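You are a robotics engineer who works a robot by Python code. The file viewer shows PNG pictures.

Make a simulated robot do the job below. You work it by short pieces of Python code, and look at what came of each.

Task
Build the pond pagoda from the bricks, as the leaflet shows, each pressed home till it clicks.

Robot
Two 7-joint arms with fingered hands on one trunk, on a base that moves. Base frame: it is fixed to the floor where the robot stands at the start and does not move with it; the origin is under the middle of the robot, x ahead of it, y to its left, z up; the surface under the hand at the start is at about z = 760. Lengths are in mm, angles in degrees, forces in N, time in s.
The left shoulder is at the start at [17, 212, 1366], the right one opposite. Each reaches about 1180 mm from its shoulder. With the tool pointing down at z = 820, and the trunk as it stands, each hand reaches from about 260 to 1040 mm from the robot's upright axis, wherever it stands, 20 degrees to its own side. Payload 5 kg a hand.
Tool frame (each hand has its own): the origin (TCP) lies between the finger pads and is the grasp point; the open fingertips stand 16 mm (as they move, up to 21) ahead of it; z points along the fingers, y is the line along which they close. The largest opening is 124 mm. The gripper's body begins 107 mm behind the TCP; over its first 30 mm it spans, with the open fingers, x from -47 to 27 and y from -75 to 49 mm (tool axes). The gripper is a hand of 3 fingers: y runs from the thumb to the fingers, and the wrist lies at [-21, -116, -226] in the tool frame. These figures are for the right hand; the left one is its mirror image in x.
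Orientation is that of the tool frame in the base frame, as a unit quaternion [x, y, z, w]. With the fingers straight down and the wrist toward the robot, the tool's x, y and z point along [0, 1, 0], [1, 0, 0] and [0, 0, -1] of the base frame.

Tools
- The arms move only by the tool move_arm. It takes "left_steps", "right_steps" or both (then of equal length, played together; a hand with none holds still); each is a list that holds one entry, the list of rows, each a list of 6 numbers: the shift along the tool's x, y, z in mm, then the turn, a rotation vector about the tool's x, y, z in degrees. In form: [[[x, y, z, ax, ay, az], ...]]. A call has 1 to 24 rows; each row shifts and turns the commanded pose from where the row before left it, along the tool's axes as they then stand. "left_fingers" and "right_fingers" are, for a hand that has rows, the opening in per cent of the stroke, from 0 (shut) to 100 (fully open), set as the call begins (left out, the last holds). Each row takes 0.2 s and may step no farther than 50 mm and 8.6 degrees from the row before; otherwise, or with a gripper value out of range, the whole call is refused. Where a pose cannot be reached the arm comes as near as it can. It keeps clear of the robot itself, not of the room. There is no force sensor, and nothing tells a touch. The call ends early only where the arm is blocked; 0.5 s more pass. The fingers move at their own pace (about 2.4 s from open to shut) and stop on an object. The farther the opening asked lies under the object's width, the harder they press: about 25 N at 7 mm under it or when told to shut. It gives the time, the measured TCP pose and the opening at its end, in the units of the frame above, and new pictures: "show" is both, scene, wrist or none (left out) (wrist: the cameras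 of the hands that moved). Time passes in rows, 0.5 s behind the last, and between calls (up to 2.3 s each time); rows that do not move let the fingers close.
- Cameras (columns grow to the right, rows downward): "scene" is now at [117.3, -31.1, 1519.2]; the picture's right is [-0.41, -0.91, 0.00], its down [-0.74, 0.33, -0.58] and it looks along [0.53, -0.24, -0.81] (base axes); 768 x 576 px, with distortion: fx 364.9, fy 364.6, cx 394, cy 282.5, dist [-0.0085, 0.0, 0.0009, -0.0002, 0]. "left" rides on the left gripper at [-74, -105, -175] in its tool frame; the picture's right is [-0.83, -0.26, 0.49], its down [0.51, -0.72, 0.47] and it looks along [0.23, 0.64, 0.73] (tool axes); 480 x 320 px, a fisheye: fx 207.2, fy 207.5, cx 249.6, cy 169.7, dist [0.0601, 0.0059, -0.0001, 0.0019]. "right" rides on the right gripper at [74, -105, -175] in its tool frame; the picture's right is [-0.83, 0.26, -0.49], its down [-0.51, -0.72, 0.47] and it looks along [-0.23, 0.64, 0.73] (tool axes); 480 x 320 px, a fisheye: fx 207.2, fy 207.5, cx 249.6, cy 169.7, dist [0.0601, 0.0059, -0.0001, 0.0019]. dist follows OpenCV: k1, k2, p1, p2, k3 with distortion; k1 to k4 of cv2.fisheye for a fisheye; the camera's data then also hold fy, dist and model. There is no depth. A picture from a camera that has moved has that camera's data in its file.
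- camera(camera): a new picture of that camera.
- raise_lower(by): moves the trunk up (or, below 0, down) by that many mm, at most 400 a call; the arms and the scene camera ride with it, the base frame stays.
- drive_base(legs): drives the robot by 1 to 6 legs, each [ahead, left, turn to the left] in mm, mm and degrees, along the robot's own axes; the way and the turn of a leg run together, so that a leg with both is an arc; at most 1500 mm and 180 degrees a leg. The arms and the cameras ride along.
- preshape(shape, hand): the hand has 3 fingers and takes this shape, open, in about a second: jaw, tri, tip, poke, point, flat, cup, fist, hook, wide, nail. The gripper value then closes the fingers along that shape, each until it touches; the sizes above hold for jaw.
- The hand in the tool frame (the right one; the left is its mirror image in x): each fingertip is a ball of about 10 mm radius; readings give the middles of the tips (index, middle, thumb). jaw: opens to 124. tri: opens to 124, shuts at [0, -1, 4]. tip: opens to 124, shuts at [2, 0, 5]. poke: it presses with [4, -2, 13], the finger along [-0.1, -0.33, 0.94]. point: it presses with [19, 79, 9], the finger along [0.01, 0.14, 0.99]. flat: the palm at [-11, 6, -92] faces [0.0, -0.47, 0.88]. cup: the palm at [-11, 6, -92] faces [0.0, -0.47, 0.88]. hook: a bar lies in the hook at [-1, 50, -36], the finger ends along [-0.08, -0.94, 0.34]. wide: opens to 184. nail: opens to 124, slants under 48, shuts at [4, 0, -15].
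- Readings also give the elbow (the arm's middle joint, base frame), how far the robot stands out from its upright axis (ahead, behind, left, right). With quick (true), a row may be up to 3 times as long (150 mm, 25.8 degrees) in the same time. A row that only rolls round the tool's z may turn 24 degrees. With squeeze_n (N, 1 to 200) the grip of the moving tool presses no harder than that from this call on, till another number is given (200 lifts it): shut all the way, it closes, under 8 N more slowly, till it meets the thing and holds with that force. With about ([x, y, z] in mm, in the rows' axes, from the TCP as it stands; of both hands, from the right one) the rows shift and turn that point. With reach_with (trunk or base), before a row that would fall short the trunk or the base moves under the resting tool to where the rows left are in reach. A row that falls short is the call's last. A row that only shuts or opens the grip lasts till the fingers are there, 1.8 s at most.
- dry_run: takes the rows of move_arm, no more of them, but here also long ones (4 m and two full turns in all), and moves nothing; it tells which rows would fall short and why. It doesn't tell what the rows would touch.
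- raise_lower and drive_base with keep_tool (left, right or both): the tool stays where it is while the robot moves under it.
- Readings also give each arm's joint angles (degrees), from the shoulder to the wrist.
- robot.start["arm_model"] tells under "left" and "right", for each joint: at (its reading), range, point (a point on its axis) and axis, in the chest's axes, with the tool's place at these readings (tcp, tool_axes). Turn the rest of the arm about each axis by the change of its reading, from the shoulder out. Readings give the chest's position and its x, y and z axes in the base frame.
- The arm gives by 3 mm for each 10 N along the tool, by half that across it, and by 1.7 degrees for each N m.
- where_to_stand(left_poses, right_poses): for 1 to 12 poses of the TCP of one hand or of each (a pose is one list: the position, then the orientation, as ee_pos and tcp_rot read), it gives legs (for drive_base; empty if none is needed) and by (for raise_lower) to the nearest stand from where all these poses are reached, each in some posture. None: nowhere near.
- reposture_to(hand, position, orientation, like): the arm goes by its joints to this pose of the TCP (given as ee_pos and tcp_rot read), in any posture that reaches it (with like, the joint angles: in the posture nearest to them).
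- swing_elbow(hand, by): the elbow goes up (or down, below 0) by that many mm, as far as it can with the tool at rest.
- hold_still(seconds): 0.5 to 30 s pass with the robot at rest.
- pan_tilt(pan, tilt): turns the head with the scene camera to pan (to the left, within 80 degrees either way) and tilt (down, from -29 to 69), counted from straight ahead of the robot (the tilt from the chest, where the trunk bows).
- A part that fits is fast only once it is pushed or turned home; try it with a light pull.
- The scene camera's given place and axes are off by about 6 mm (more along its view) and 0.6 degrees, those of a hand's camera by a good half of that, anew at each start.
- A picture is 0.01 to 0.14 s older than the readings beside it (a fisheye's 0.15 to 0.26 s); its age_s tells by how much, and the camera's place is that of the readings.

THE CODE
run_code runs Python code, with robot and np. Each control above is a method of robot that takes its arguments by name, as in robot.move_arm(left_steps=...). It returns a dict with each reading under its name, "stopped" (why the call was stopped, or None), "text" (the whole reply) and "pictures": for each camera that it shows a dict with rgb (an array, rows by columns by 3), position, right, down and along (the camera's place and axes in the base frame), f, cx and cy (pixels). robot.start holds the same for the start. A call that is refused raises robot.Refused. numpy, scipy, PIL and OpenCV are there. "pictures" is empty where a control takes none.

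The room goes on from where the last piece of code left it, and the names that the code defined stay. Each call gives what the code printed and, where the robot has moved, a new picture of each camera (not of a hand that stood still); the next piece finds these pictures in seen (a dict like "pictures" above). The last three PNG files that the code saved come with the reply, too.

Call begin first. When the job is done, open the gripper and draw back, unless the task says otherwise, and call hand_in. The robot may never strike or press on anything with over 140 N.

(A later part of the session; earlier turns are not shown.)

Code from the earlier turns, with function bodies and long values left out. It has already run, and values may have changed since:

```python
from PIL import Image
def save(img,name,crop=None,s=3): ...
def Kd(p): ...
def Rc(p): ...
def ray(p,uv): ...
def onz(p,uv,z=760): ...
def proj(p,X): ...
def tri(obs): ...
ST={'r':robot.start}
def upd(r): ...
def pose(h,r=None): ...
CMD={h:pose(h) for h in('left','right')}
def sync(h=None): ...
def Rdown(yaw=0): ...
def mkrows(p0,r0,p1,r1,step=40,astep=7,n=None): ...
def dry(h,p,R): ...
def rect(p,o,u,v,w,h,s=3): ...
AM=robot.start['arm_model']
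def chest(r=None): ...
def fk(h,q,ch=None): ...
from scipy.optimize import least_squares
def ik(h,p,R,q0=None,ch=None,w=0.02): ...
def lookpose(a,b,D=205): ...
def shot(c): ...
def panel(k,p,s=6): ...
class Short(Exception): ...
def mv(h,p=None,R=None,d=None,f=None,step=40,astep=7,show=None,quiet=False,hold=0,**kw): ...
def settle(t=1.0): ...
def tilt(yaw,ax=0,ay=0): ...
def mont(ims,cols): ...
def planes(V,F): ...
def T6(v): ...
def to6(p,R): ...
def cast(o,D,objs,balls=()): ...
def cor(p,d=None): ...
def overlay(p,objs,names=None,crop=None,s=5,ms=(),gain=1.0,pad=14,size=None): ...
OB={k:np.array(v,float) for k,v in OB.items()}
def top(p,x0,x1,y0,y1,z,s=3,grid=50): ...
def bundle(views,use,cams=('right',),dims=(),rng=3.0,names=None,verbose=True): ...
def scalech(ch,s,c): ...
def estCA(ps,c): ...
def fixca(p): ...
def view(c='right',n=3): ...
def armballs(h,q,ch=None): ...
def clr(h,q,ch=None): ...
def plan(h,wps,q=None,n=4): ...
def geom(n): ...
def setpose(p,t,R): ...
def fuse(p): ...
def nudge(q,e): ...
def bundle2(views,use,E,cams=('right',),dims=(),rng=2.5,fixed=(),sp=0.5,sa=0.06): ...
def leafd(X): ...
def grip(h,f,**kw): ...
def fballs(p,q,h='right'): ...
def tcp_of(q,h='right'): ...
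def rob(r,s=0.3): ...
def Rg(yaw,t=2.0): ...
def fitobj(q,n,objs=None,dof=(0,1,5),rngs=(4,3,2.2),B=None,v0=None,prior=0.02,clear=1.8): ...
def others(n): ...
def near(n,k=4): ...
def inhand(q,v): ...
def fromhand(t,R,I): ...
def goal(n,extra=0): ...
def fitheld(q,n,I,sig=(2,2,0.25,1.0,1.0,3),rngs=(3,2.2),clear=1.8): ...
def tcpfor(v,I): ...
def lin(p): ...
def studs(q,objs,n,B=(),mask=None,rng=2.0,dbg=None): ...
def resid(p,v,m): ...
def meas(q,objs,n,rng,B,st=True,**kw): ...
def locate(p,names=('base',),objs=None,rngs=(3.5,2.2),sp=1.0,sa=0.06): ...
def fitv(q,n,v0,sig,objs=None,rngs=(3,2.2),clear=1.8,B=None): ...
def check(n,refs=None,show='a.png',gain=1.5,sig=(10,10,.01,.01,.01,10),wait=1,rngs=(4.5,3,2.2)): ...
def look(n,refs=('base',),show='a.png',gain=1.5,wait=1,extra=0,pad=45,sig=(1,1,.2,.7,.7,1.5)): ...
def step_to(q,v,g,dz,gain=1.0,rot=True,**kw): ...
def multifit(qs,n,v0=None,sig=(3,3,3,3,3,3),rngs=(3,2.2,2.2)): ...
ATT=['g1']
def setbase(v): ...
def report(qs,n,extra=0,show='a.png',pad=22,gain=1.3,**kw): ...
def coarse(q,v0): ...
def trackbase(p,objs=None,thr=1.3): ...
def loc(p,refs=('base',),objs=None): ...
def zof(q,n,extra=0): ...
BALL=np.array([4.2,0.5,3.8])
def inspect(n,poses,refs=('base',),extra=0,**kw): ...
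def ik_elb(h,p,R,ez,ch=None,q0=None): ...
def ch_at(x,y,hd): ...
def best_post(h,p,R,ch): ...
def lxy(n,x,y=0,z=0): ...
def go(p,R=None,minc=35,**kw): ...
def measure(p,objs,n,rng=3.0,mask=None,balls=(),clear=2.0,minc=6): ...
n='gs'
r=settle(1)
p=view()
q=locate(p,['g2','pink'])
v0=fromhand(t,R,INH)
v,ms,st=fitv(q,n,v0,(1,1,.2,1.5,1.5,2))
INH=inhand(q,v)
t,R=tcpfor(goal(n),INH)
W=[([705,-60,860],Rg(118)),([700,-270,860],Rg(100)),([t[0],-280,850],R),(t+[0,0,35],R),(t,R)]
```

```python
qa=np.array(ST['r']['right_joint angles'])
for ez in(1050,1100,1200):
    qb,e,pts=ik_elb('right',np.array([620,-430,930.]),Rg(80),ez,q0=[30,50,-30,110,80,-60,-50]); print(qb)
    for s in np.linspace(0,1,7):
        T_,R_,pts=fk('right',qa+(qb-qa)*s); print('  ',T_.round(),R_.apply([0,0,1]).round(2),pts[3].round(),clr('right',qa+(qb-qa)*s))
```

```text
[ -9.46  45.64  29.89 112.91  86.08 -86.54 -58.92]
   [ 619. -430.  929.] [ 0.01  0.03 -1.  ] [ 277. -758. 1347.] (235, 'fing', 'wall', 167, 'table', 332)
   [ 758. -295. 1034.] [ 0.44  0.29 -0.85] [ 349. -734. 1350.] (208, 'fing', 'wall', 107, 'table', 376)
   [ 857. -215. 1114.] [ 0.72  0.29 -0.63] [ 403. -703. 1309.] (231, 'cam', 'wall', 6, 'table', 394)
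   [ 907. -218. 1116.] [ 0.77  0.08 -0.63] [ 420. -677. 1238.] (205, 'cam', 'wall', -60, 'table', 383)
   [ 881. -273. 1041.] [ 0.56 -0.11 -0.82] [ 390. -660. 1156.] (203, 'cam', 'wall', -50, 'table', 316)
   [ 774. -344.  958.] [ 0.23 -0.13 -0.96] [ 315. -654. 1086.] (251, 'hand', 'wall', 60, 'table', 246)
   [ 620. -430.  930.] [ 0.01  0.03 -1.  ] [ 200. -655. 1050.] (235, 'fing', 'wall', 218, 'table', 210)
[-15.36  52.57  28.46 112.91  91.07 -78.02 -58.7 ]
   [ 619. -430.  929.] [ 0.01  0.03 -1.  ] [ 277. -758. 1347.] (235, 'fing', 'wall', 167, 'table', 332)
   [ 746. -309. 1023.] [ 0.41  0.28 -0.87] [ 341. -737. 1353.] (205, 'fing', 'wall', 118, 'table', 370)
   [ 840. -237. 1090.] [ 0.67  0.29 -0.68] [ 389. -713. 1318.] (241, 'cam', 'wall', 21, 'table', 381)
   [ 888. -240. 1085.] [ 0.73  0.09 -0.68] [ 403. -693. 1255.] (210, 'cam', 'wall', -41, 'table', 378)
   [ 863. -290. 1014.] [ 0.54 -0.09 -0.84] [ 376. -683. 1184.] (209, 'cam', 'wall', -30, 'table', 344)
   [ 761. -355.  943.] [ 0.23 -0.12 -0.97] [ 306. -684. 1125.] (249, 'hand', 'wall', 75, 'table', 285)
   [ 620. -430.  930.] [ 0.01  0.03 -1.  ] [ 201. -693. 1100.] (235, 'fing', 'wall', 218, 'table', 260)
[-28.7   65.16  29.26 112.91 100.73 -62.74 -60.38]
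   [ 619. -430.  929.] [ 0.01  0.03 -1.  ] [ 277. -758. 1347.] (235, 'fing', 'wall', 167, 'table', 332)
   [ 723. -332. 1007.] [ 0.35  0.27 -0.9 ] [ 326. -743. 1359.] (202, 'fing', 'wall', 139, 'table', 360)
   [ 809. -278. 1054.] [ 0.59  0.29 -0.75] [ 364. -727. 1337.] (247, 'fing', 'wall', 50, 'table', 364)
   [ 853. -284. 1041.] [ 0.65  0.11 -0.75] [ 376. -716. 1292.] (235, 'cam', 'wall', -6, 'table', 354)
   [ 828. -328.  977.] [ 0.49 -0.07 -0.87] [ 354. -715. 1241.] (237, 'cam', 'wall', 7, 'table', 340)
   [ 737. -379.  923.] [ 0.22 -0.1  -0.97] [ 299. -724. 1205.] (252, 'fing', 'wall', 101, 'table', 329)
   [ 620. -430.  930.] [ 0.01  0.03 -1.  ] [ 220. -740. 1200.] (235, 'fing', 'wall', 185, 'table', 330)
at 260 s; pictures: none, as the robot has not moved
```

```python
r=upd(robot.swing_elbow(hand='right',by=-200)); print(r['right_joint angles'],r['right_elbow'],r['right_ee_pos'],CMD['right'][0])
t,R=tcpfor(goal(n),INH)
W=[([t[0],-290,860],R),(t+[-2,0,35],R),(t,R)]
plan('right',W)
go(*W[0],step=25); go(*W[1],step=15,minc=5)
def look(n,refs=None,show='a.png',gain=1.5,wait=1,extra=0,pad=45,sig=(1,1,.2,.7,.7,1.5)):
    if wait: settle(wait)
    p=view(); t,R=tcp_of(cor(fuse(p))); objs={**OB,n:fromhand(t,R,INH)}
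    trackbase(p,objs,thr=2.2); objs={**OB,n:objs[n]}
    q=locate(p,refs or ['base']+ATT,objs); t,R=tcp_of(q); v0=fromhand(t,R,INH); v,ms,st=fitv(q,n,v0,sig); g=goal(n,extra)
    print('tcp-cmd',t-CMD['right'][0],'e',q['e'][:3],q['stat'],'\n   slip',v-v0,st,'| OFF',v-g,'w',p['r']['right_width'])
    if show: Image.fromarray(overlay(q,{**OB,n:v},[n],size=900,pad=pad,ms=ms+q['ms'],gain=gain)).save(show)
    return q,v
q,v=look(n)
```

```text
[140.6, 108.6, -146.5, 113.0, -73.6, 54.9, 117.3] [232.7, -754.8, 1254.3] [617.9, -429.2, 928.6] [ 620. -430.  930.]
[ 475.74 -290.    860.  ] q [ 113.   91. -147.  129.  -83.   25.  124.] e 0.0 elb [ 339. -737. 1337.] end (70, 'fing', 'wall', 188, 'table', 262) worst (70, 'fing')
[ 473.74 -237.27  821.43] q [ 104.   77. -145.  127. -100.   12.  147.] e 0.0 elb [ 436. -684. 1339.] end (16, 'fing', 'wall', 241, 'table', 223) worst (16, 'fing')
[ 475.74 -237.27  786.43] q [  98.   73. -144.  123. -104.    8.  149.] e 0.0 elb [ 459. -666. 1326.] end (23, 'fing', 'wall', 259, 'table', 188) worst (17, 'fing')
right at [ 475.9 -288.6  861.3] err [0.16 1.4  1.3 ] aerr [-0.03 -0.23 -0.07] w 26.5 j [114.1, 90.8, -147.7, 129.2, -83.6, 25.0, 124.7]
    (69, 'fing', 'wall', 188, 'table', 264) [337.2, -741.5, 1335.3]
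right at [ 474.3 -237.9  821.2] err [ 0.56 -0.63 -0.23] aerr [-0.14 -0.12  0.16] w 26.5 j [91.1, 79.7, -130.5, 127.2, -99.8, 16.2, 144.1]
    (16, 'fing', 'wall', 229, 'table', 223) [415.2, -694.7, 1319.5]
tcp-cmd [-0.38 -0.57 -0.61] e [-0.39 -0.21 -0.56] [('base', 76, 0.09), ('baseS', 20, 0.21)] 
   slip [ 0.02 -0.47 -0.01  0.15  0.03 -0.16] [('E', 18, 0.04)] | OFF [-2.29 -1.05 34.35  0.18 -0.2  -0.01] w 26.5
at 267 s; pictures: scene, right, a.png
```

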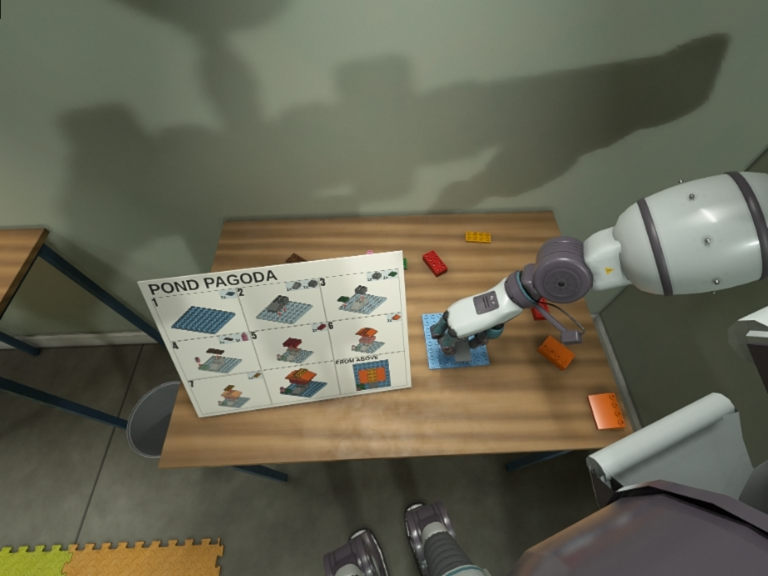

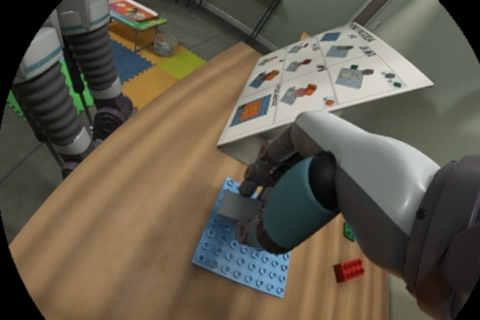

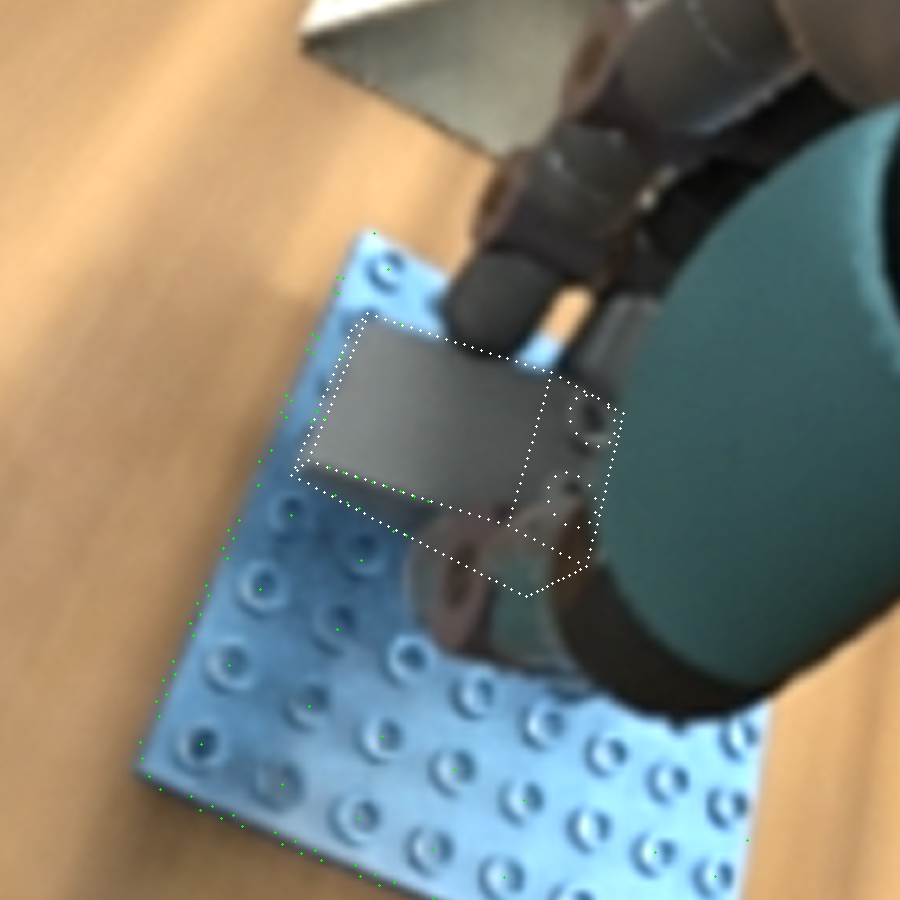

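```python
def align(n,q,v,dz=7,extra=0,tol=.35,iters=4,off=(0,0),**kw):
    for i in range(iters):
        g=goal(n,extra); g[:2]+=off
        if i>0 and np.abs((v-g)[:2]).max()<tol and abs((v-g)[2]-dz)<1.2 and abs((v-g)[5])<.6: break
        if i==0: step_to(q,v,g,dz,rot=False)
        else:
            gg=v+(g+[0,0,dz,0,0,0]-v)*.65; step_to(q,v,gg,0,rot=False)
        q,v=look(n,extra=extra,**kw)
    return q,v
SG=(.5,.5,.2,.5,.5,.7)
q,v=align(n,q,v,dz=8,off=(-1.5,0),iters=1,sig=SG,show='b.png')
q,v=align(n,q,v,dz=6.5,off=(-.3,0),sig=SG)
```

```text
tcp-cmd [ 0.03 -0.62 -0.05] e [ 0.37 -0.22 -0.13] [('base', 74, 0.07), ('baseS', 13, 0.22)] 
   slip [ 0.08 -0.36 -0.03  0.13 -0.02  0.16] [('E', 8, 0.02)] | OFF [-1.    0.07  8.54  0.13 -0.31  0.28] w 26.5
tcp-cmd [-0.41 -0.61 -0.16] e [-0.04 -0.33 -0.31] [('base', 75, 0.08), ('baseS', 13, 0.21)] 
   slip [ 0.21 -0.98 -0.08  0.25 -0.16  0.83] [('E', 10, 0.1)] | OFF [-0.65 -0.57  6.35  0.26 -0.34  0.4 ] w 26.3
   PLATE NOT FOUND WELL (np.int64(7), 13) [-0.11  0.54  0.16 -0.    0.   -0.01]
tcp-cmd [-0.58 -0.96 -0.26] e [ 0.15 -0.36 -0.28] [('base', 75, 0.06), ('baseS', 13, 0.23)] 
   slip [ 0.16 -0.74 -0.06  0.22 -0.08  0.49] [('E', 9, 0.05)] | OFF [-0.65 -0.35  6.38  0.24 -0.21  0.12] w 26.6
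tcp-cmd [-0.83 -1.15 -0.36] e [ 0.01 -0.31 -0.34] [('base', 75, 0.08), ('baseS', 13, 0.2)] 
   slip [ 0.16 -0.73 -0.06  0.23 -0.07  0.46] [('E', 10, 0.05)] | OFF [-0.65 -0.31  6.34  0.25 -0.25  0.03] w 26.6
tcp-cmd [-1.05 -1.35 -0.47] e [ 0.01 -0.31 -0.35] [('base', 75, 0.08), ('baseS', 13, 0.21)] 
   slip [ 0.17 -0.72 -0.06  0.23 -0.07  0.46] [('E', 8, 0.04)] | OFF [-0.64 -0.3   6.34  0.24 -0.25  0.03] w 26.6
at 275 s; pictures: scene, right, b.png, a.png
```

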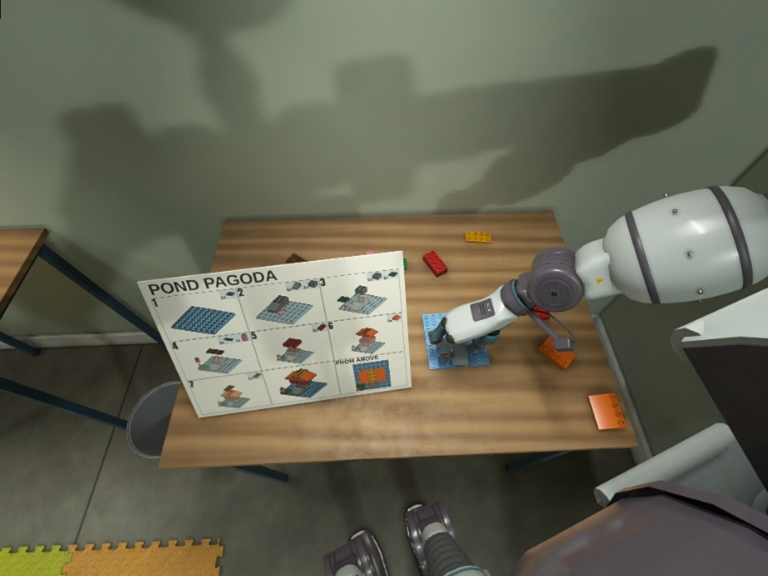

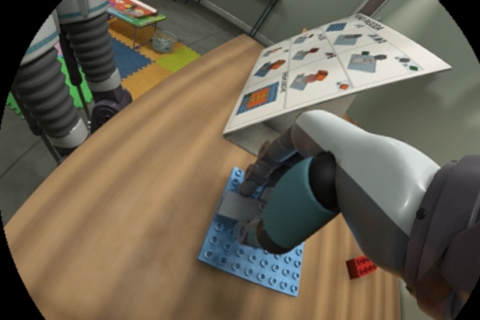

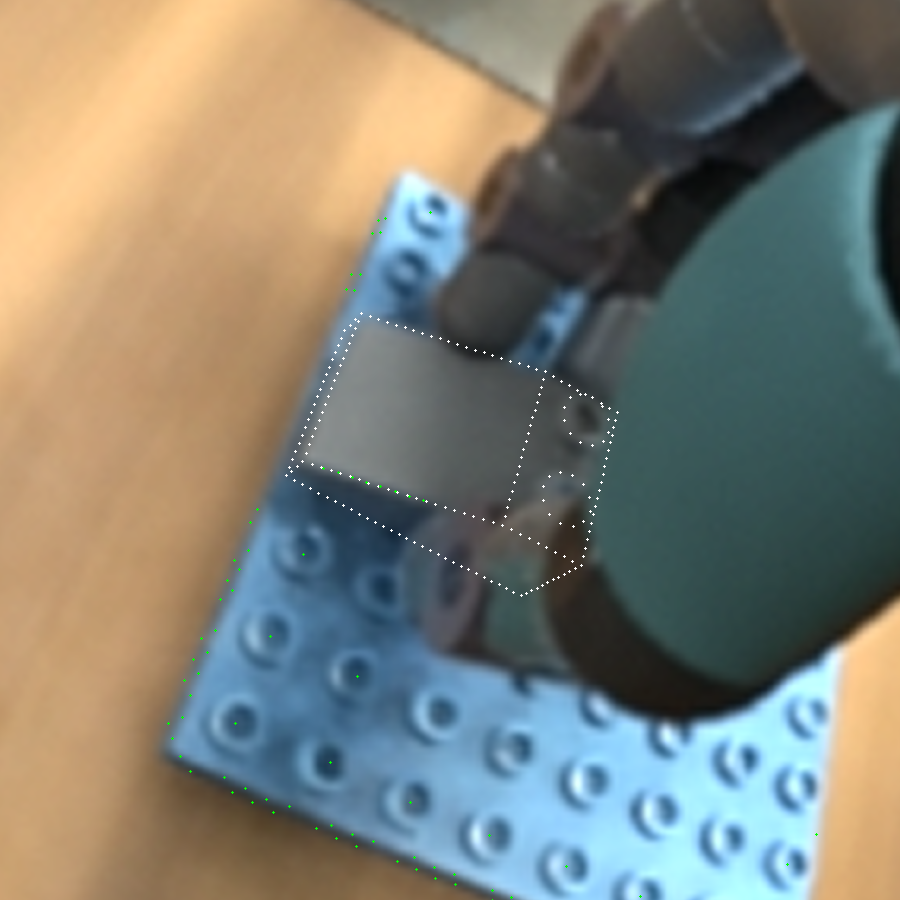

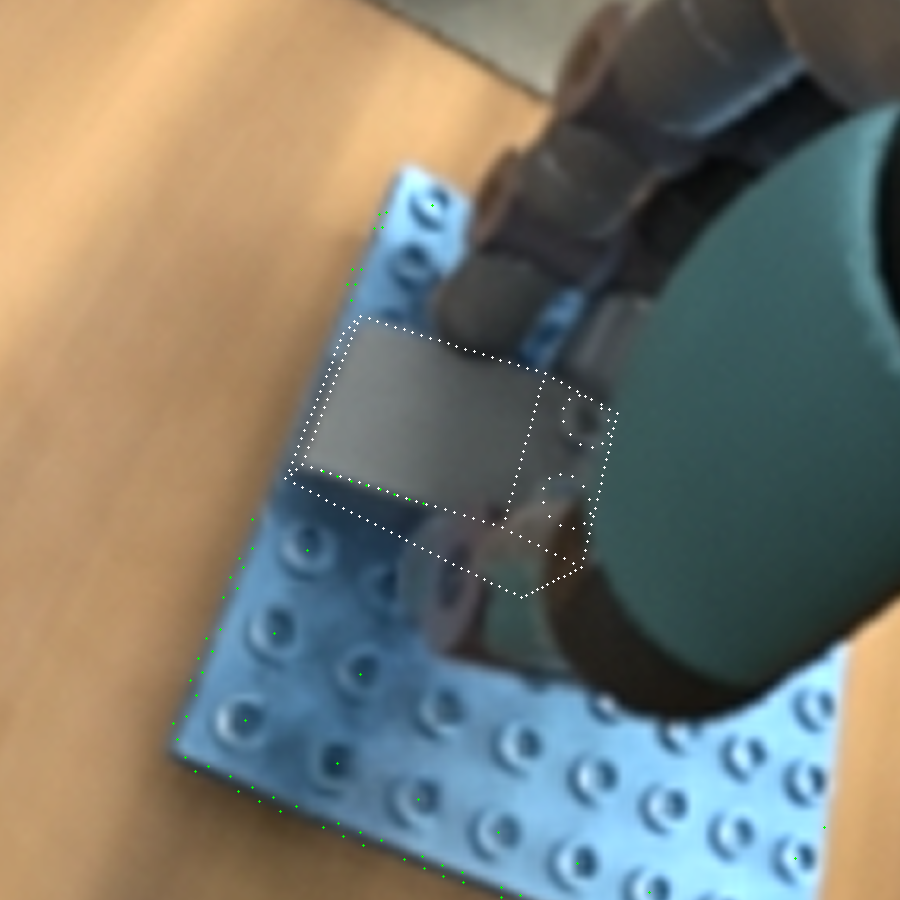

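```python
for dz in(-2.5,-2,-2):
    mv('right',d=[0,-.2 if dz==-2.5 else 0,dz],step=4,quiet=True); q,v=look(n,sig=SG)
```

```text
tcp-cmd [-0.71 -0.93 -0.71] e [ 0.13 -0.09 -0.21] [('base', 78, 0.08), ('baseS', 13, 0.23)] 
   slip [ 0.13 -0.61 -0.05  0.2  -0.04  0.31] [('E', 12, 0.04)] | OFF [-0.35  0.03  3.61  0.25 -0.2   0.03] w 26.6
tcp-cmd [-0.72 -0.54  0.45] e [-0.13  0.6  -0.22] [('base', 78, 0.1), ('baseS', 13, 0.2)] 
   slip [ 0.14 -0.65 -0.05  0.19 -0.07  0.41] [('E', 11, 0.04)] | OFF [-0.35  0.4   2.77  0.26 -0.24  0.09] w 26.6
tcp-cmd [-0.57 -0.25  1.73] e [-0.31  0.41 -0.03] [('base', 78, 0.07), ('baseS', 13, 0.19)] 
   slip [ 0.12 -0.63 -0.05  0.18 -0.06  0.34] [('E', 13, 0.02)] | OFF [-0.21  0.69  2.05  0.23 -0.23  0.  ] w 26.8
at 279 s; pictures: scene, right, a.png
```

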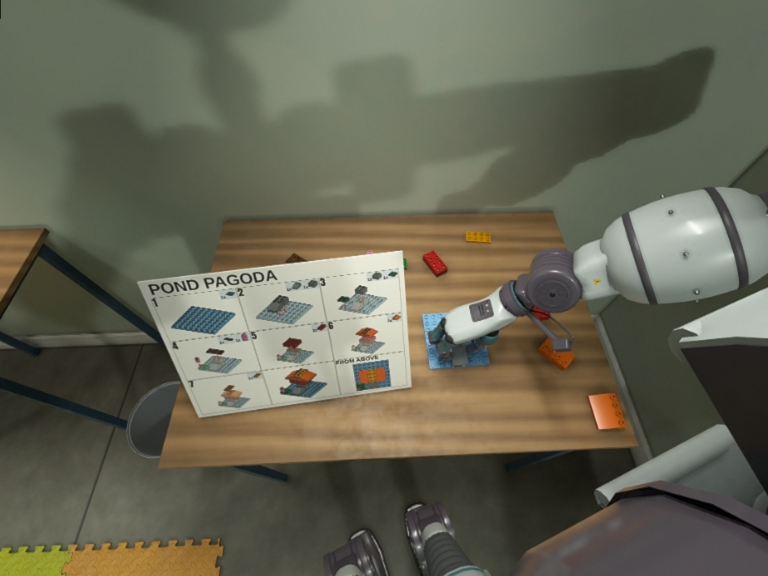

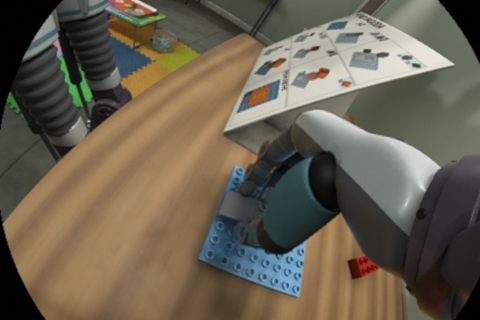

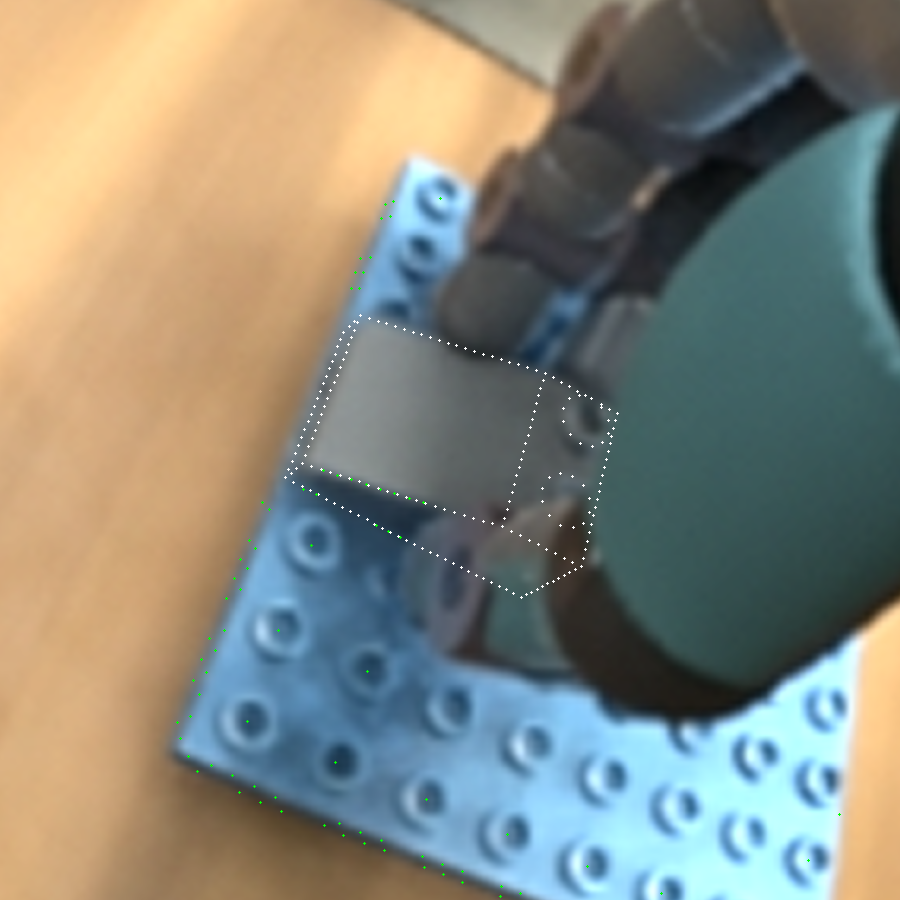

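```python
mv('right',d=[0,0,-2],step=4,quiet=True); q,v=look(n,sig=SG,show=None)
def release(q,base_err=-.6,f=31,up=40):
    ez=(tcp_of(q)[0]-CMD['right'][0])[2]
    mv('right',d=[0,0,max(0,ez-base_err)+.6],step=4,quiet=True)
    grip('right',f); mv('right',d=[0,0,up],step=6,quiet=True)
release(q)
OB[n]=goal(n)+[0,0,2,0,0,0]; ATT.append(n)
IP2=[([500,-300,835],tilt(60,-15,0)),([540,-300,835],tilt(100,-10,0))]
plan('right',IP2)
```

```text
tcp-cmd [-0.37  0.01  3.11] e [-0.63  0.19 -0.42] [('base', 79, 0.07), ('baseS', 13, 0.2)] 
   slip [ 0.12 -0.62 -0.05  0.19 -0.04  0.3 ] [('E', 14, 0.03)] | OFF [ 0.    0.94  1.42  0.17 -0.28  0.02] w 27.2
[ 500. -300.  835.] q [  64.   92. -111.  128.  -67.  -12.  121.] e 0.0 elb [ 323. -743. 1344.] end (108, 'fing', 'wall', 182, 'table', 205) worst (37, 'fing')
[ 540. -300.  835.] q [ -56.  144.  -15.  114. -114.  -45.  172.] e 0.0 elb [ 599. -442. 1480.] end (96, 'fing', 'wall', 216, 'table', 219) worst (96, 'fing')
at 285 s; pictures: scene, right
```

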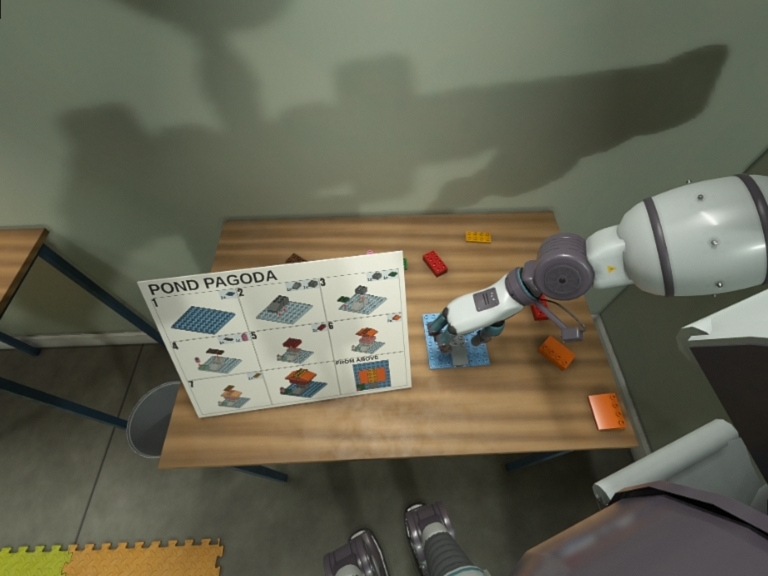

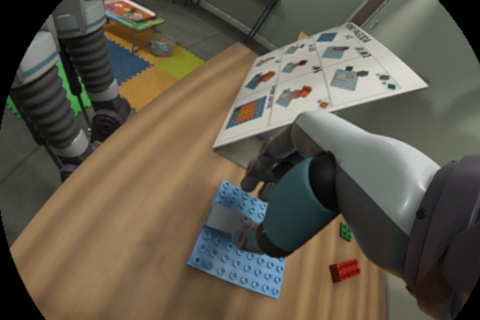

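```python
go([480,-290,870],Rg(92),step=20,minc=10); go([530,-380,920],Rg(85),step=30)
def jcheck(qa,qb,n=7):
    T0=fk('right',qa)[0]; out=[]
    for s in np.linspace(0,1,n):
        qq=qa+(qb-qa)*s; T_,R_,pts=fk('right',qq); c=clr('right',qq); out.append((np.linalg.norm(T_-T0),T_[2],c[0],c[3]))
    out=np.array(out); print('  dev',out[:,0].max().round(),'minz',out[:,1].min().round(),'leaf',out[:,2].min(),'wall',out[:,3].min()); return out
qa=np.array(ST['r']['right_joint angles']); qb=qa.copy(); qb[4]+=180; qb[5]*=-1; qb[6]-=180
print(qa,qb); jcheck(qa,qb); print(fk('right',qb)[0],fk('right',qa)[0])
for ez in(1250,1150,1050):
    qc,e,pts=ik_elb('right',*CMD['right'],ez,q0=[10,60,-30,120,80,-60,-50]); print(qc); jcheck(qb,qc); jcheck(qa,qc)
```

```text
right at [ 480.3 -290.5  870. ] err [ 0.3 -0.5  0. ] aerr [ 0.41 -0.26 -0.06] w 39.6 j [84.0, 91.2, -116.3, 129.9, -84.0, 25.8, 126.3]
    (70, 'fing', 'wall', 186, 'table', 273) [335.2, -738.7, 1339.6]
right at [ 530.  -382.5  920.6] err [ 0.  -2.5  0.6] aerr [ 0.18  0.08 -0.16] w 39.6 j [88.4, 102.3, -110.6, 125.3, -67.2, 36.0, 113.3]
    (167, 'fing', 'wall', 161, 'table', 322) [255.4, -761.1, 1360.9]
[  88.4  102.3 -110.6  125.3  -67.2   36.   113.3] [  88.4  102.3 -110.6  125.3  112.8  -36.   -66.7]
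  dev 156.0 minz 914.0 leaf 128.0 wall 161.0
[ 530.29 -382.54  919.61] [ 530.34 -382.59  919.48]
[-47.29  67.43  36.66 125.58  99.64 -52.64 -59.03]
  dev 130.0 minz 916.0 leaf 39.0 wall 161.0
  dev 256.0 minz 906.0 leaf 92.0 wall 144.0
[-30.84  55.56  30.68 125.58  92.15 -67.73 -57.24]
  dev 167.0 minz 920.0 leaf 6.0 wall 161.0
  dev 312.0 minz 917.0 leaf 81.0 wall 108.0
[-18.94  42.37  30.9  125.58  85.13 -84.11 -57.64]
  dev 209.0 minz 920.0 leaf -17.0 wall 161.0
  dev 377.0 minz 919.0 leaf 79.0 wall 71.0
at 287 s; pictures: scene, right
```

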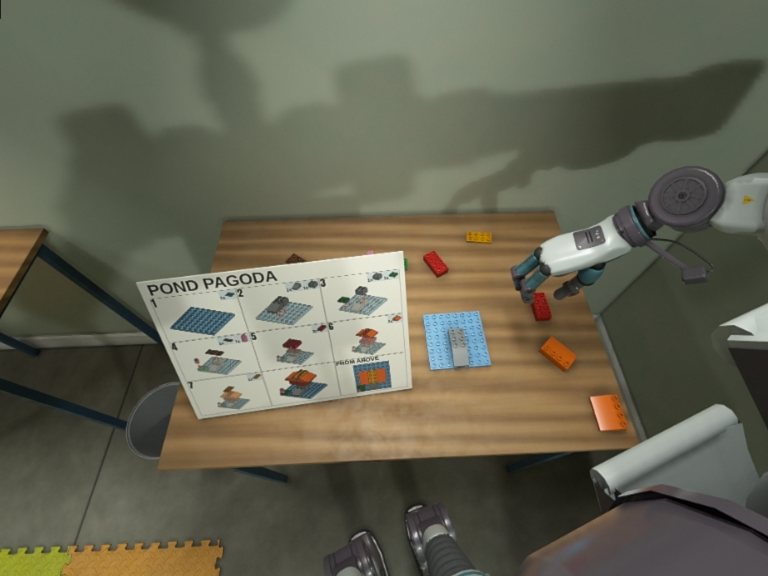

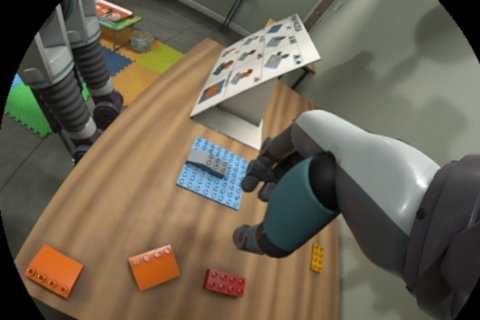

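```python
go([520,-450,920],Rg(75),step=30)
def repost(qb):
    T_,R_,_=fk('right',qb); r=upd(robot.reposture_to(hand='right',position=[float(z) for z in T_],orientation=[float(z) for z in R_.as_quat()],like=[float(z) for z in qb])); settle(.5); sync('right'); print(ST['r']['right_joint angles'],ST['r']['right_ee_pos'],ST['r']['right_elbow'])
qa=np.array(ST['r']['right_joint angles']); qb=qa.copy(); qb[4]+=180; qb[5]*=-1; qb[6]-=180
o1=jcheck(qa,qb); qc,e,pts=ik_elb('right',*CMD['right'],1220,q0=[10,60,-30,120,80,-60,-50]); print(qb,qc); o2=jcheck(qb,qc)
if min(o1[:,2:].min(),o2[:,2:].min())>70:
    repost(qb); qb=np.array(ST['r']['right_joint angles'])
    if jcheck(qb,qc)[:,2:].min()>70:
        repost(qc); r=upd(robot.swing_elbow(hand='right',by=-170)); sync('right'); print(r['right_joint angles'],r['right_elbow'])
```

```text
right at [ 518.3 -451.5  920.8] err [-1.7 -1.5  0.8] aerr [0.19 0.   0.3 ] w 39.6 j [87.0, 110.4, -111.1, 123.8, -62.1, 34.1, 109.3]
    (239, 'fing', 'wall', 153, 'table', 323) [187.8, -769.7, 1380.1]
  dev 148.0 minz 912.0 leaf 213.0 wall 153.0
[  87.   110.4 -111.1  123.8  117.9  -34.1  -70.7] [-49.8   56.38  44.34 123.88  98.27 -57.51 -59.08]
  dev 208.0 minz 915.0 leaf 36.0 wall 153.0
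at 288 s; pictures: scene, right
```

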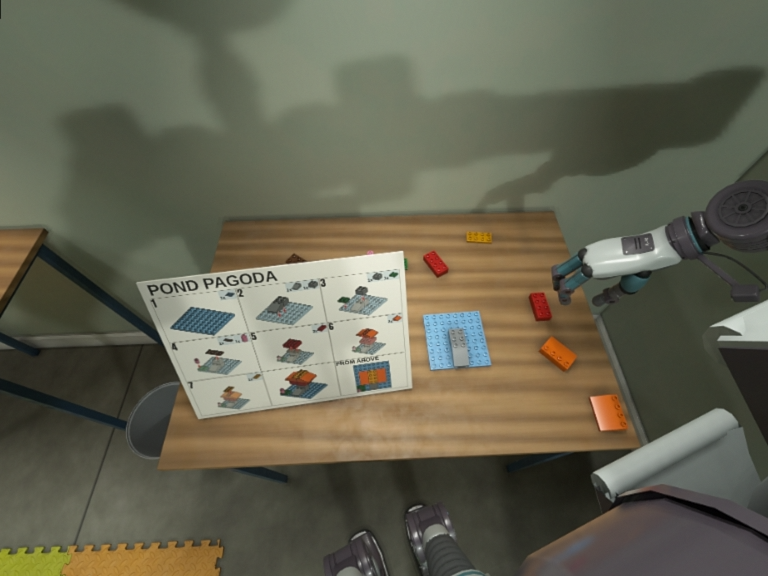

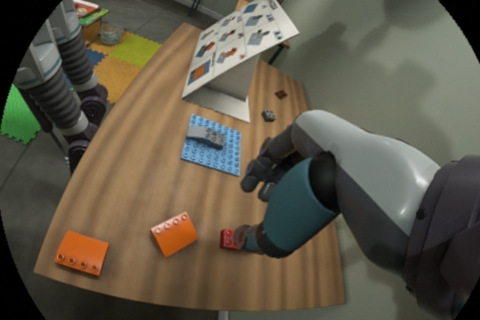

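```python
repost(qb); qb=np.array(ST['r']['right_joint angles'])
rg=np.array(AM['right']['range'])
def f(q):
    T,A,pts=fk('right',q); return np.r_[(T-[600,-380,930])*[.2,.2,1],np.degrees((A*Rg(75).inv()).as_rotvec()),(q[1]-90)*10,.01*(q-qb)]
qm=least_squares(f,qb,bounds=(rg[:,0],rg[:,1])).x; print(qm,fk('right',qm)[0]); jcheck(qb,qm)
for sgn in(1,-1):
    qn=qm.copy(); qn[0]=5; qn[2]=qm[2]+sgn*(qm[0]-5); print(qn); jcheck(qm,qn)
```

```text
[84.4, 110.2, -109.1, 123.8, 118.9, -33.2, -71.5] [519.6, -450.7, 919.0] [194.4, -771.1, 1387.9]
[ 78.47  90.16 -93.36 114.96 109.78 -41.2  -48.88] [ 632.7  -350.51  929.18]
  dev 154.0 minz 921.0 leaf 173.0 wall 155.0
[  5.    90.16 -19.88 114.96 109.78 -41.2  -48.88]
  dev 1.0 minz 929.0 leaf 172.0 wall 188.0
[   5.     90.16 -166.83  114.96  109.78  -41.2   -48.88]
  dev 1161.0 minz 756.0 leaf 173.0 wall 171.0
at 294 s; pictures: scene
```

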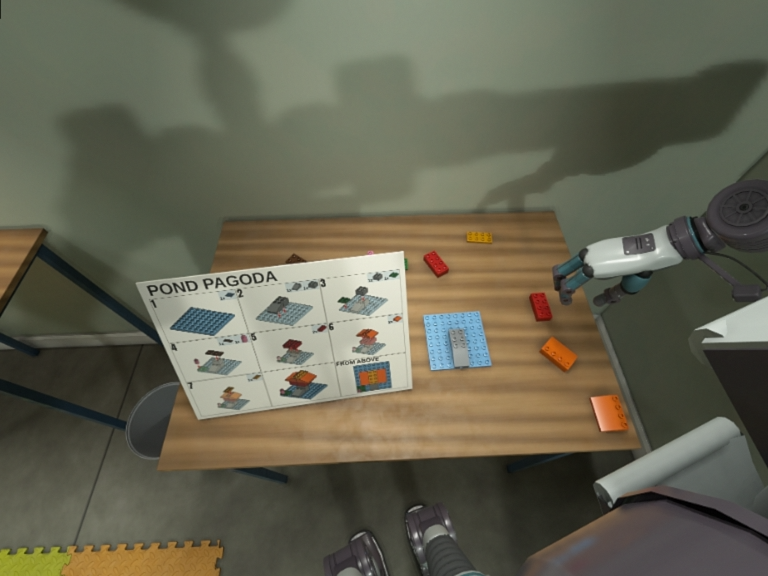

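```python
repost(qm); qa=np.array(ST['r']['right_joint angles'])
qc,e,pts=ik_elb('right',*CMD['right'],1230,q0=[0,70,-10,115,100,-50,-50]); print(qc); o=jcheck(qa,qc)
if o[:,2:].min()>70:
    repost(qc); r=upd(robot.swing_elbow(hand='right',by=-170)); sync('right'); print(r['right_joint angles'],r['right_elbow'])
    IP2=[([545,-305,835],tilt(95,-15,0)),([480,-290,840],tilt(15,-15,0))]
    plan('right',IP2)
```

```text
[82.7, 90.3, -97.6, 115.3, 109.3, -41.2, -48.6] [633.8, -351.0, 928.9] [350.9, -733.3, 1344.3]
[ -9.62  74.33   6.14 114.91  96.71 -57.56 -43.79]
  dev 56.0 minz 929.0 leaf 125.0 wall 171.0
[-10.0, 74.5, 6.1, 115.1, 96.6, -57.3, -43.9] [634.0, -350.7, 928.4] [304.5, -730.4, 1231.6]
[-0.4, 50.6, 15.2, 115.1, 82.0, -83.3, -44.3] [257.4, -656.7, 1063.3]
[ 545. -305.  835.] q [-11.  39.  16. 113.  91. -80. -75.] e 0.0 elb [ 162. -617. 1007.] end (107, 'fing', 'wall', 256, 'table', 177) worst (107, 'fing')
[ 480. -290.  840.] q [-24. -16.  28. 141.  29. -56. -31.] e 0.0 elb [-109. -268.  964.] end (132, 'fing', 'wall', 326, 'table', 182) worst (108, 'fing')
at 304 s; pictures: scene, right
```

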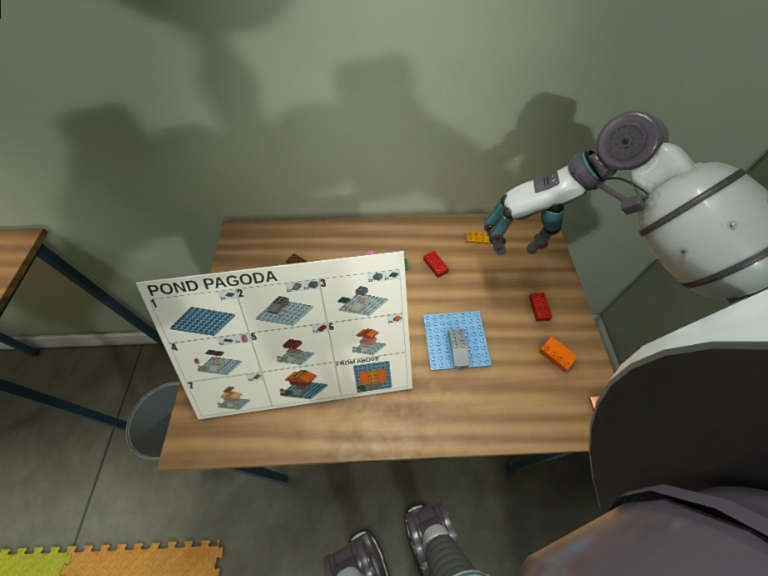

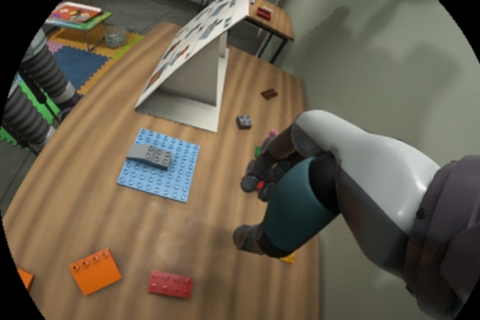

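```python
upd(robot.preshape(shape='poke',hand='right'))
IP2=[([540,-300,835],tilt(100,-15,0)),([525,-295,840],tilt(40,-15,0))]
plan('right',IP2)
qs,vs=inspect('gs',IP2,refs=['base','g1'])
```

```text
[ 540. -300.  835.] q [ -9.  40.  14. 112.  93. -82. -77.] e 0.0 elb [ 176. -620. 1010.] end (99, 'fing', 'wall', 246, 'table', 178) worst (99, 'fing')
[ 525. -295.  840.] q [-22.   9.  27. 133.  52. -61. -38.] e 0.0 elb [ -26. -458.  950.] end (131, 'fing', 'wall', 293, 'table', 159) worst (103, 'fing')
[(array([ 0.49, -0.08, -0.6 ]), [('base', 38, 0.06), ('baseS', 31, 0.09), ('g1', 4, 0.09), ('g1S', 4, 0.11)]), (array([-0.37, -0.34,  0.23]), [('base', 66, 0.09), ('baseS', 45, 0.1), ('g1', 12, 0.2), ('g1S', 4, 0.09)])]
gs off goal [-0.07 -0.11  3.13 -0.46  0.38 -0.1 ] [(21, 0.06), (2, 0.09), (18, 0.04), (2, 0.04)]
at 312 s; pictures: scene, right, a.png
```

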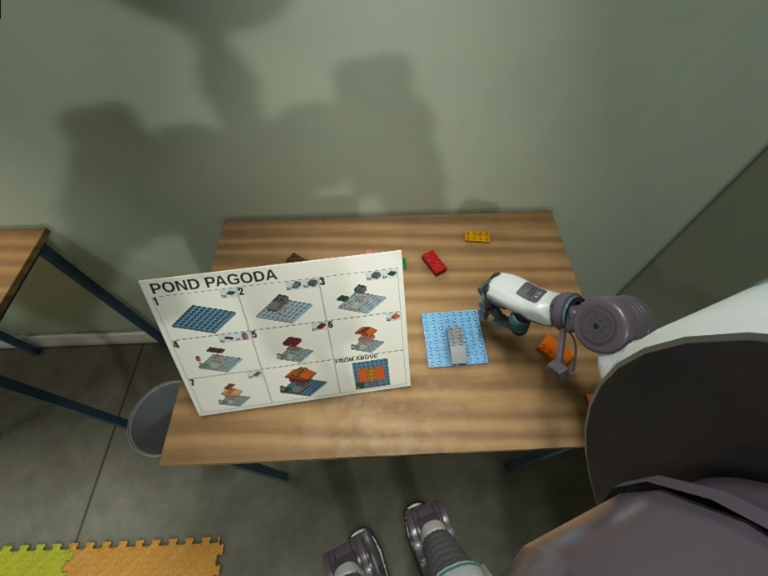

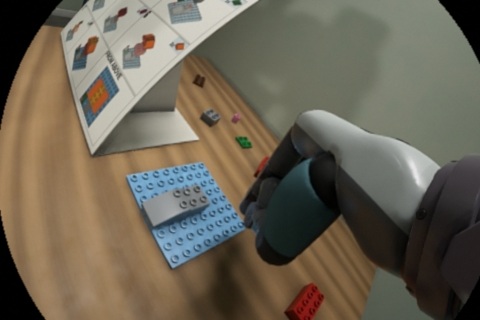

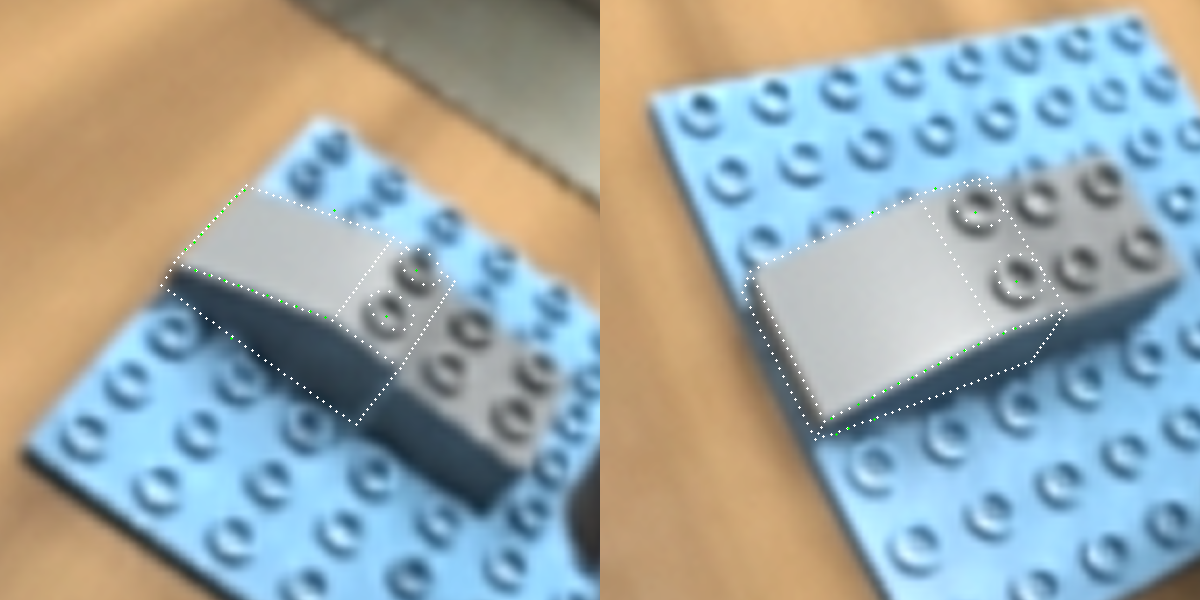

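```python
OB['gs']=vs[0]
def zof(q,n,extra=0,tilt=1.0):
    g=goal(n,extra); v0=g.copy(); v0[2]=OB[n][2]
    v,ms,st=fitv(q,n,v0,(.1,.1,4,tilt,tilt,.3),rngs=(3,2.2)); return v-g,st,ms
def press(n,ball,yaw,Fmax=50,extra=0,refs=None,hover=14,dstep=3,zdone=.3,show='a.png',more=1,lift=35,R=None):
    """ball: where the finger ball's middle is, in the part's frame, when it first touches"""
    R=R or Rdown(yaw); refs=refs or ['base']+[k for k in ATT if k!=n]
    def tgt():
        g=goal(n,extra); g[2]=OB[n][2]; t,Rb=T6(g); return t+Rb.apply(ball)-R.apply(BALL)
    mv('right',tgt()+[0,0,hover+15],R,step=25,quiet=True); mv('right',tgt()+[0,0,hover],R,step=8,quiet=True)
    settle(1); p=view(n=2); trackbase(p,thr=2); q=locate(p,refs); err=tcp_of(q)[0]-CMD['right'][0]
    mv('right',tgt()+[0,0,4]-err,step=5,quiet=True); settle(.7); q=locate(view(n=2),refs); t=tcp_of(q)[0]; err=t-CMD['right'][0]; print('aim err',t-tgt()-[0,0,4],q['stat'],zof(q,n,extra)[:2])
    mv('right',d=np.r_[(tgt()-t)[:2]*.7,-5],step=4,quiet=True); left=None; hist=[]
    while True:
        settle(.6); q=locate(view(n=2),refs); t=tcp_of(q)[0]; d,st,ms=zof(q,n,extra); F=(t-CMD['right'][0]-err)[2]*3.33; OB[n][2]=goal(n)[2]+np.clip(d[2],0,4)
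        print('tcp',t,'F',round(F),'part',d[2:5],st,'tip',ST['r']['right_fingertips'][0],'e',q['e'][:2]); hist.append((F,d[2]))
        if left is None and d[2]<zdone and F>8: left=more
        if left is not None:
            if left==0: break
            left-=1
        if F+dstep*3.33>Fmax+4 or len(hist)>14: break
        mv('right',d=[0,0,-dstep],step=4,quiet=True)
    if show: Image.fromarray(overlay(q,{**OB,n:goal(n,extra)+d},[n],size=800,pad=35,gain=1.5,ms=ms)).save(show)
    mv('right',d=[0,0,F/3.33+6],step=6,quiet=True); mv('right',d=[0,0,lift],step=15,quiet=True)
    return hist
h=press('gs',[-3,0,25.8],60,Fmax=55)
```

```text
aim err [-0.39 -0.04  0.8 ] [('base', 28, 0.08), ('baseS', 13, 0.1)] (array([ 0.  , -0.  ,  2.84,  0.09,  0.04, -0.02]), [('E', 7, 0.1)])
tcp [ 469.14 -240.46  800.5 ] F 0 part [2.4  0.3  0.12] [('E', 11, 0.15)] tip [5.5, 0.8, 3.7] e [-0.46  0.36]
tcp [ 468.73 -239.43  799.42] F 7 part [2.25 0.18 0.1 ] [('E', 8, 0.17)] tip [5.3, -0.3, 4.6] e [-0.45 -0.73]
tcp [ 468.95 -239.32  799.5 ] F 17 part [2.89 0.02 0.02] [('E', 5, 0.05)] tip [4.4, 0.9, 3.8] e [-0.6  -0.46]
tcp [ 468.73 -239.15  797.63] F 21 part [ 0.81  0.02 -0.04] [('E', 9, 0.03)] tip [5.4, -0.9, 2.9] e [0.16 0.65]
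tcp [ 468.52 -238.73  796.2 ] F 26 part [-0.16  0.17  0.05] [('E', 7, 0.12)] tip [5.4, -0.9, 2.9] e [-0.43  0.78]
tcp [ 468.84 -238.22  796.26] F 36 part [-0.03 -0.11 -0.03] [('E', 7, 0.07)] tip [5.4, -0.9, 2.9] e [-0.31  1.27]
at 326 s; pictures: scene, right, a.png
```

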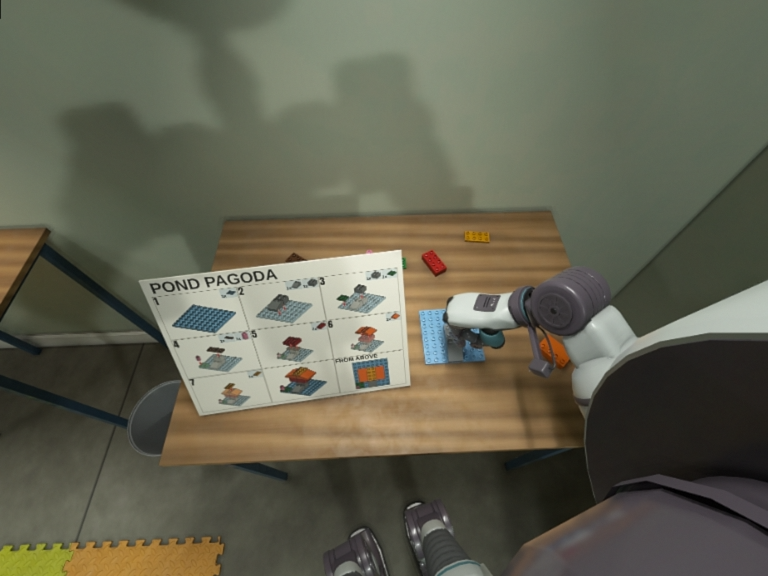

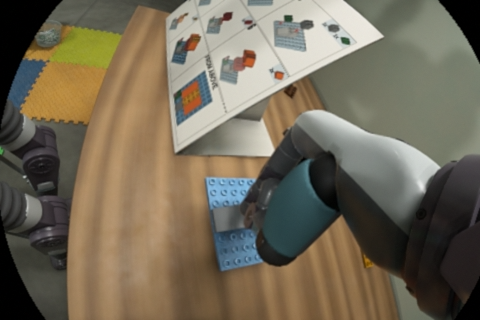

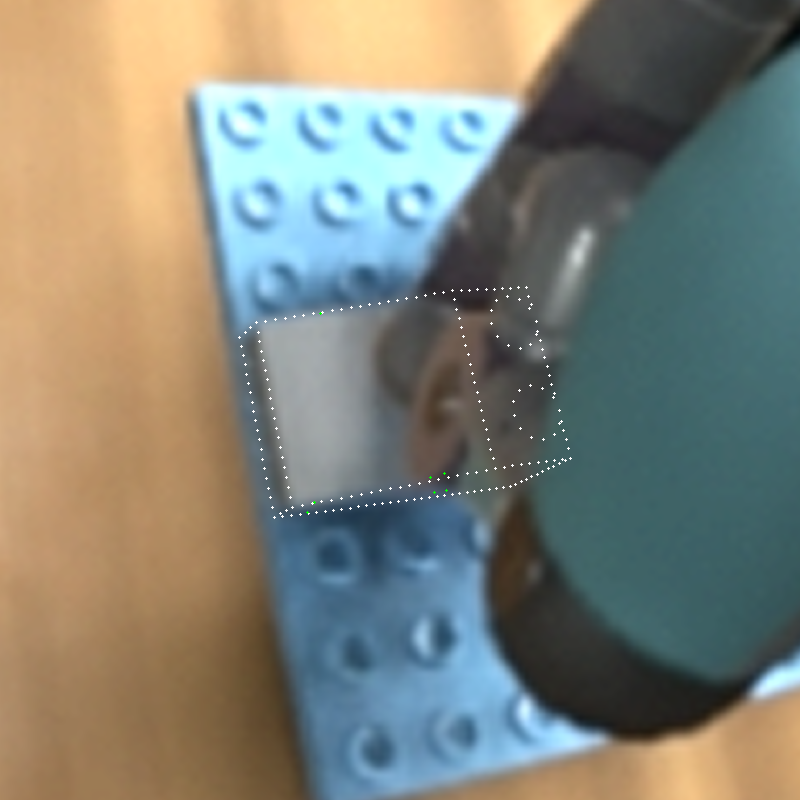

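```python
OB['gs']=goal('gs')
qs,vs=inspect(['g1','gs'],IP2,refs=['base']); print(OB['base'])
```

```text
plate moved [ 7.79  4.51 -0.64] (np.int64(22), 23)
[(array([ 0.  ,  0.1 , -0.07]), [('base', 36, 0.04), ('baseS', 26, 0.1)]), (array([ 1.29, -0.16,  0.08]), [('base', 61, 0.1), ('baseS', 44, 0.08)])]
g1 off goal [ 0.1  -0.25  0.15 -0.54 -0.6   0.19] [(5, 0.18), (4, 0.04), (14, 0.38), (4, 0.04)]
gs off goal [ 0.13 -0.53 -0.29 -1.39 -0.33 -0.39] [(26, 0.04), (2, 0.09), (21, 0.05), (2, 0.03)]
[ 516.67 -231.61  761.51    0.      0.      1.74]
at 332 s; pictures: scene, right, a.png
```

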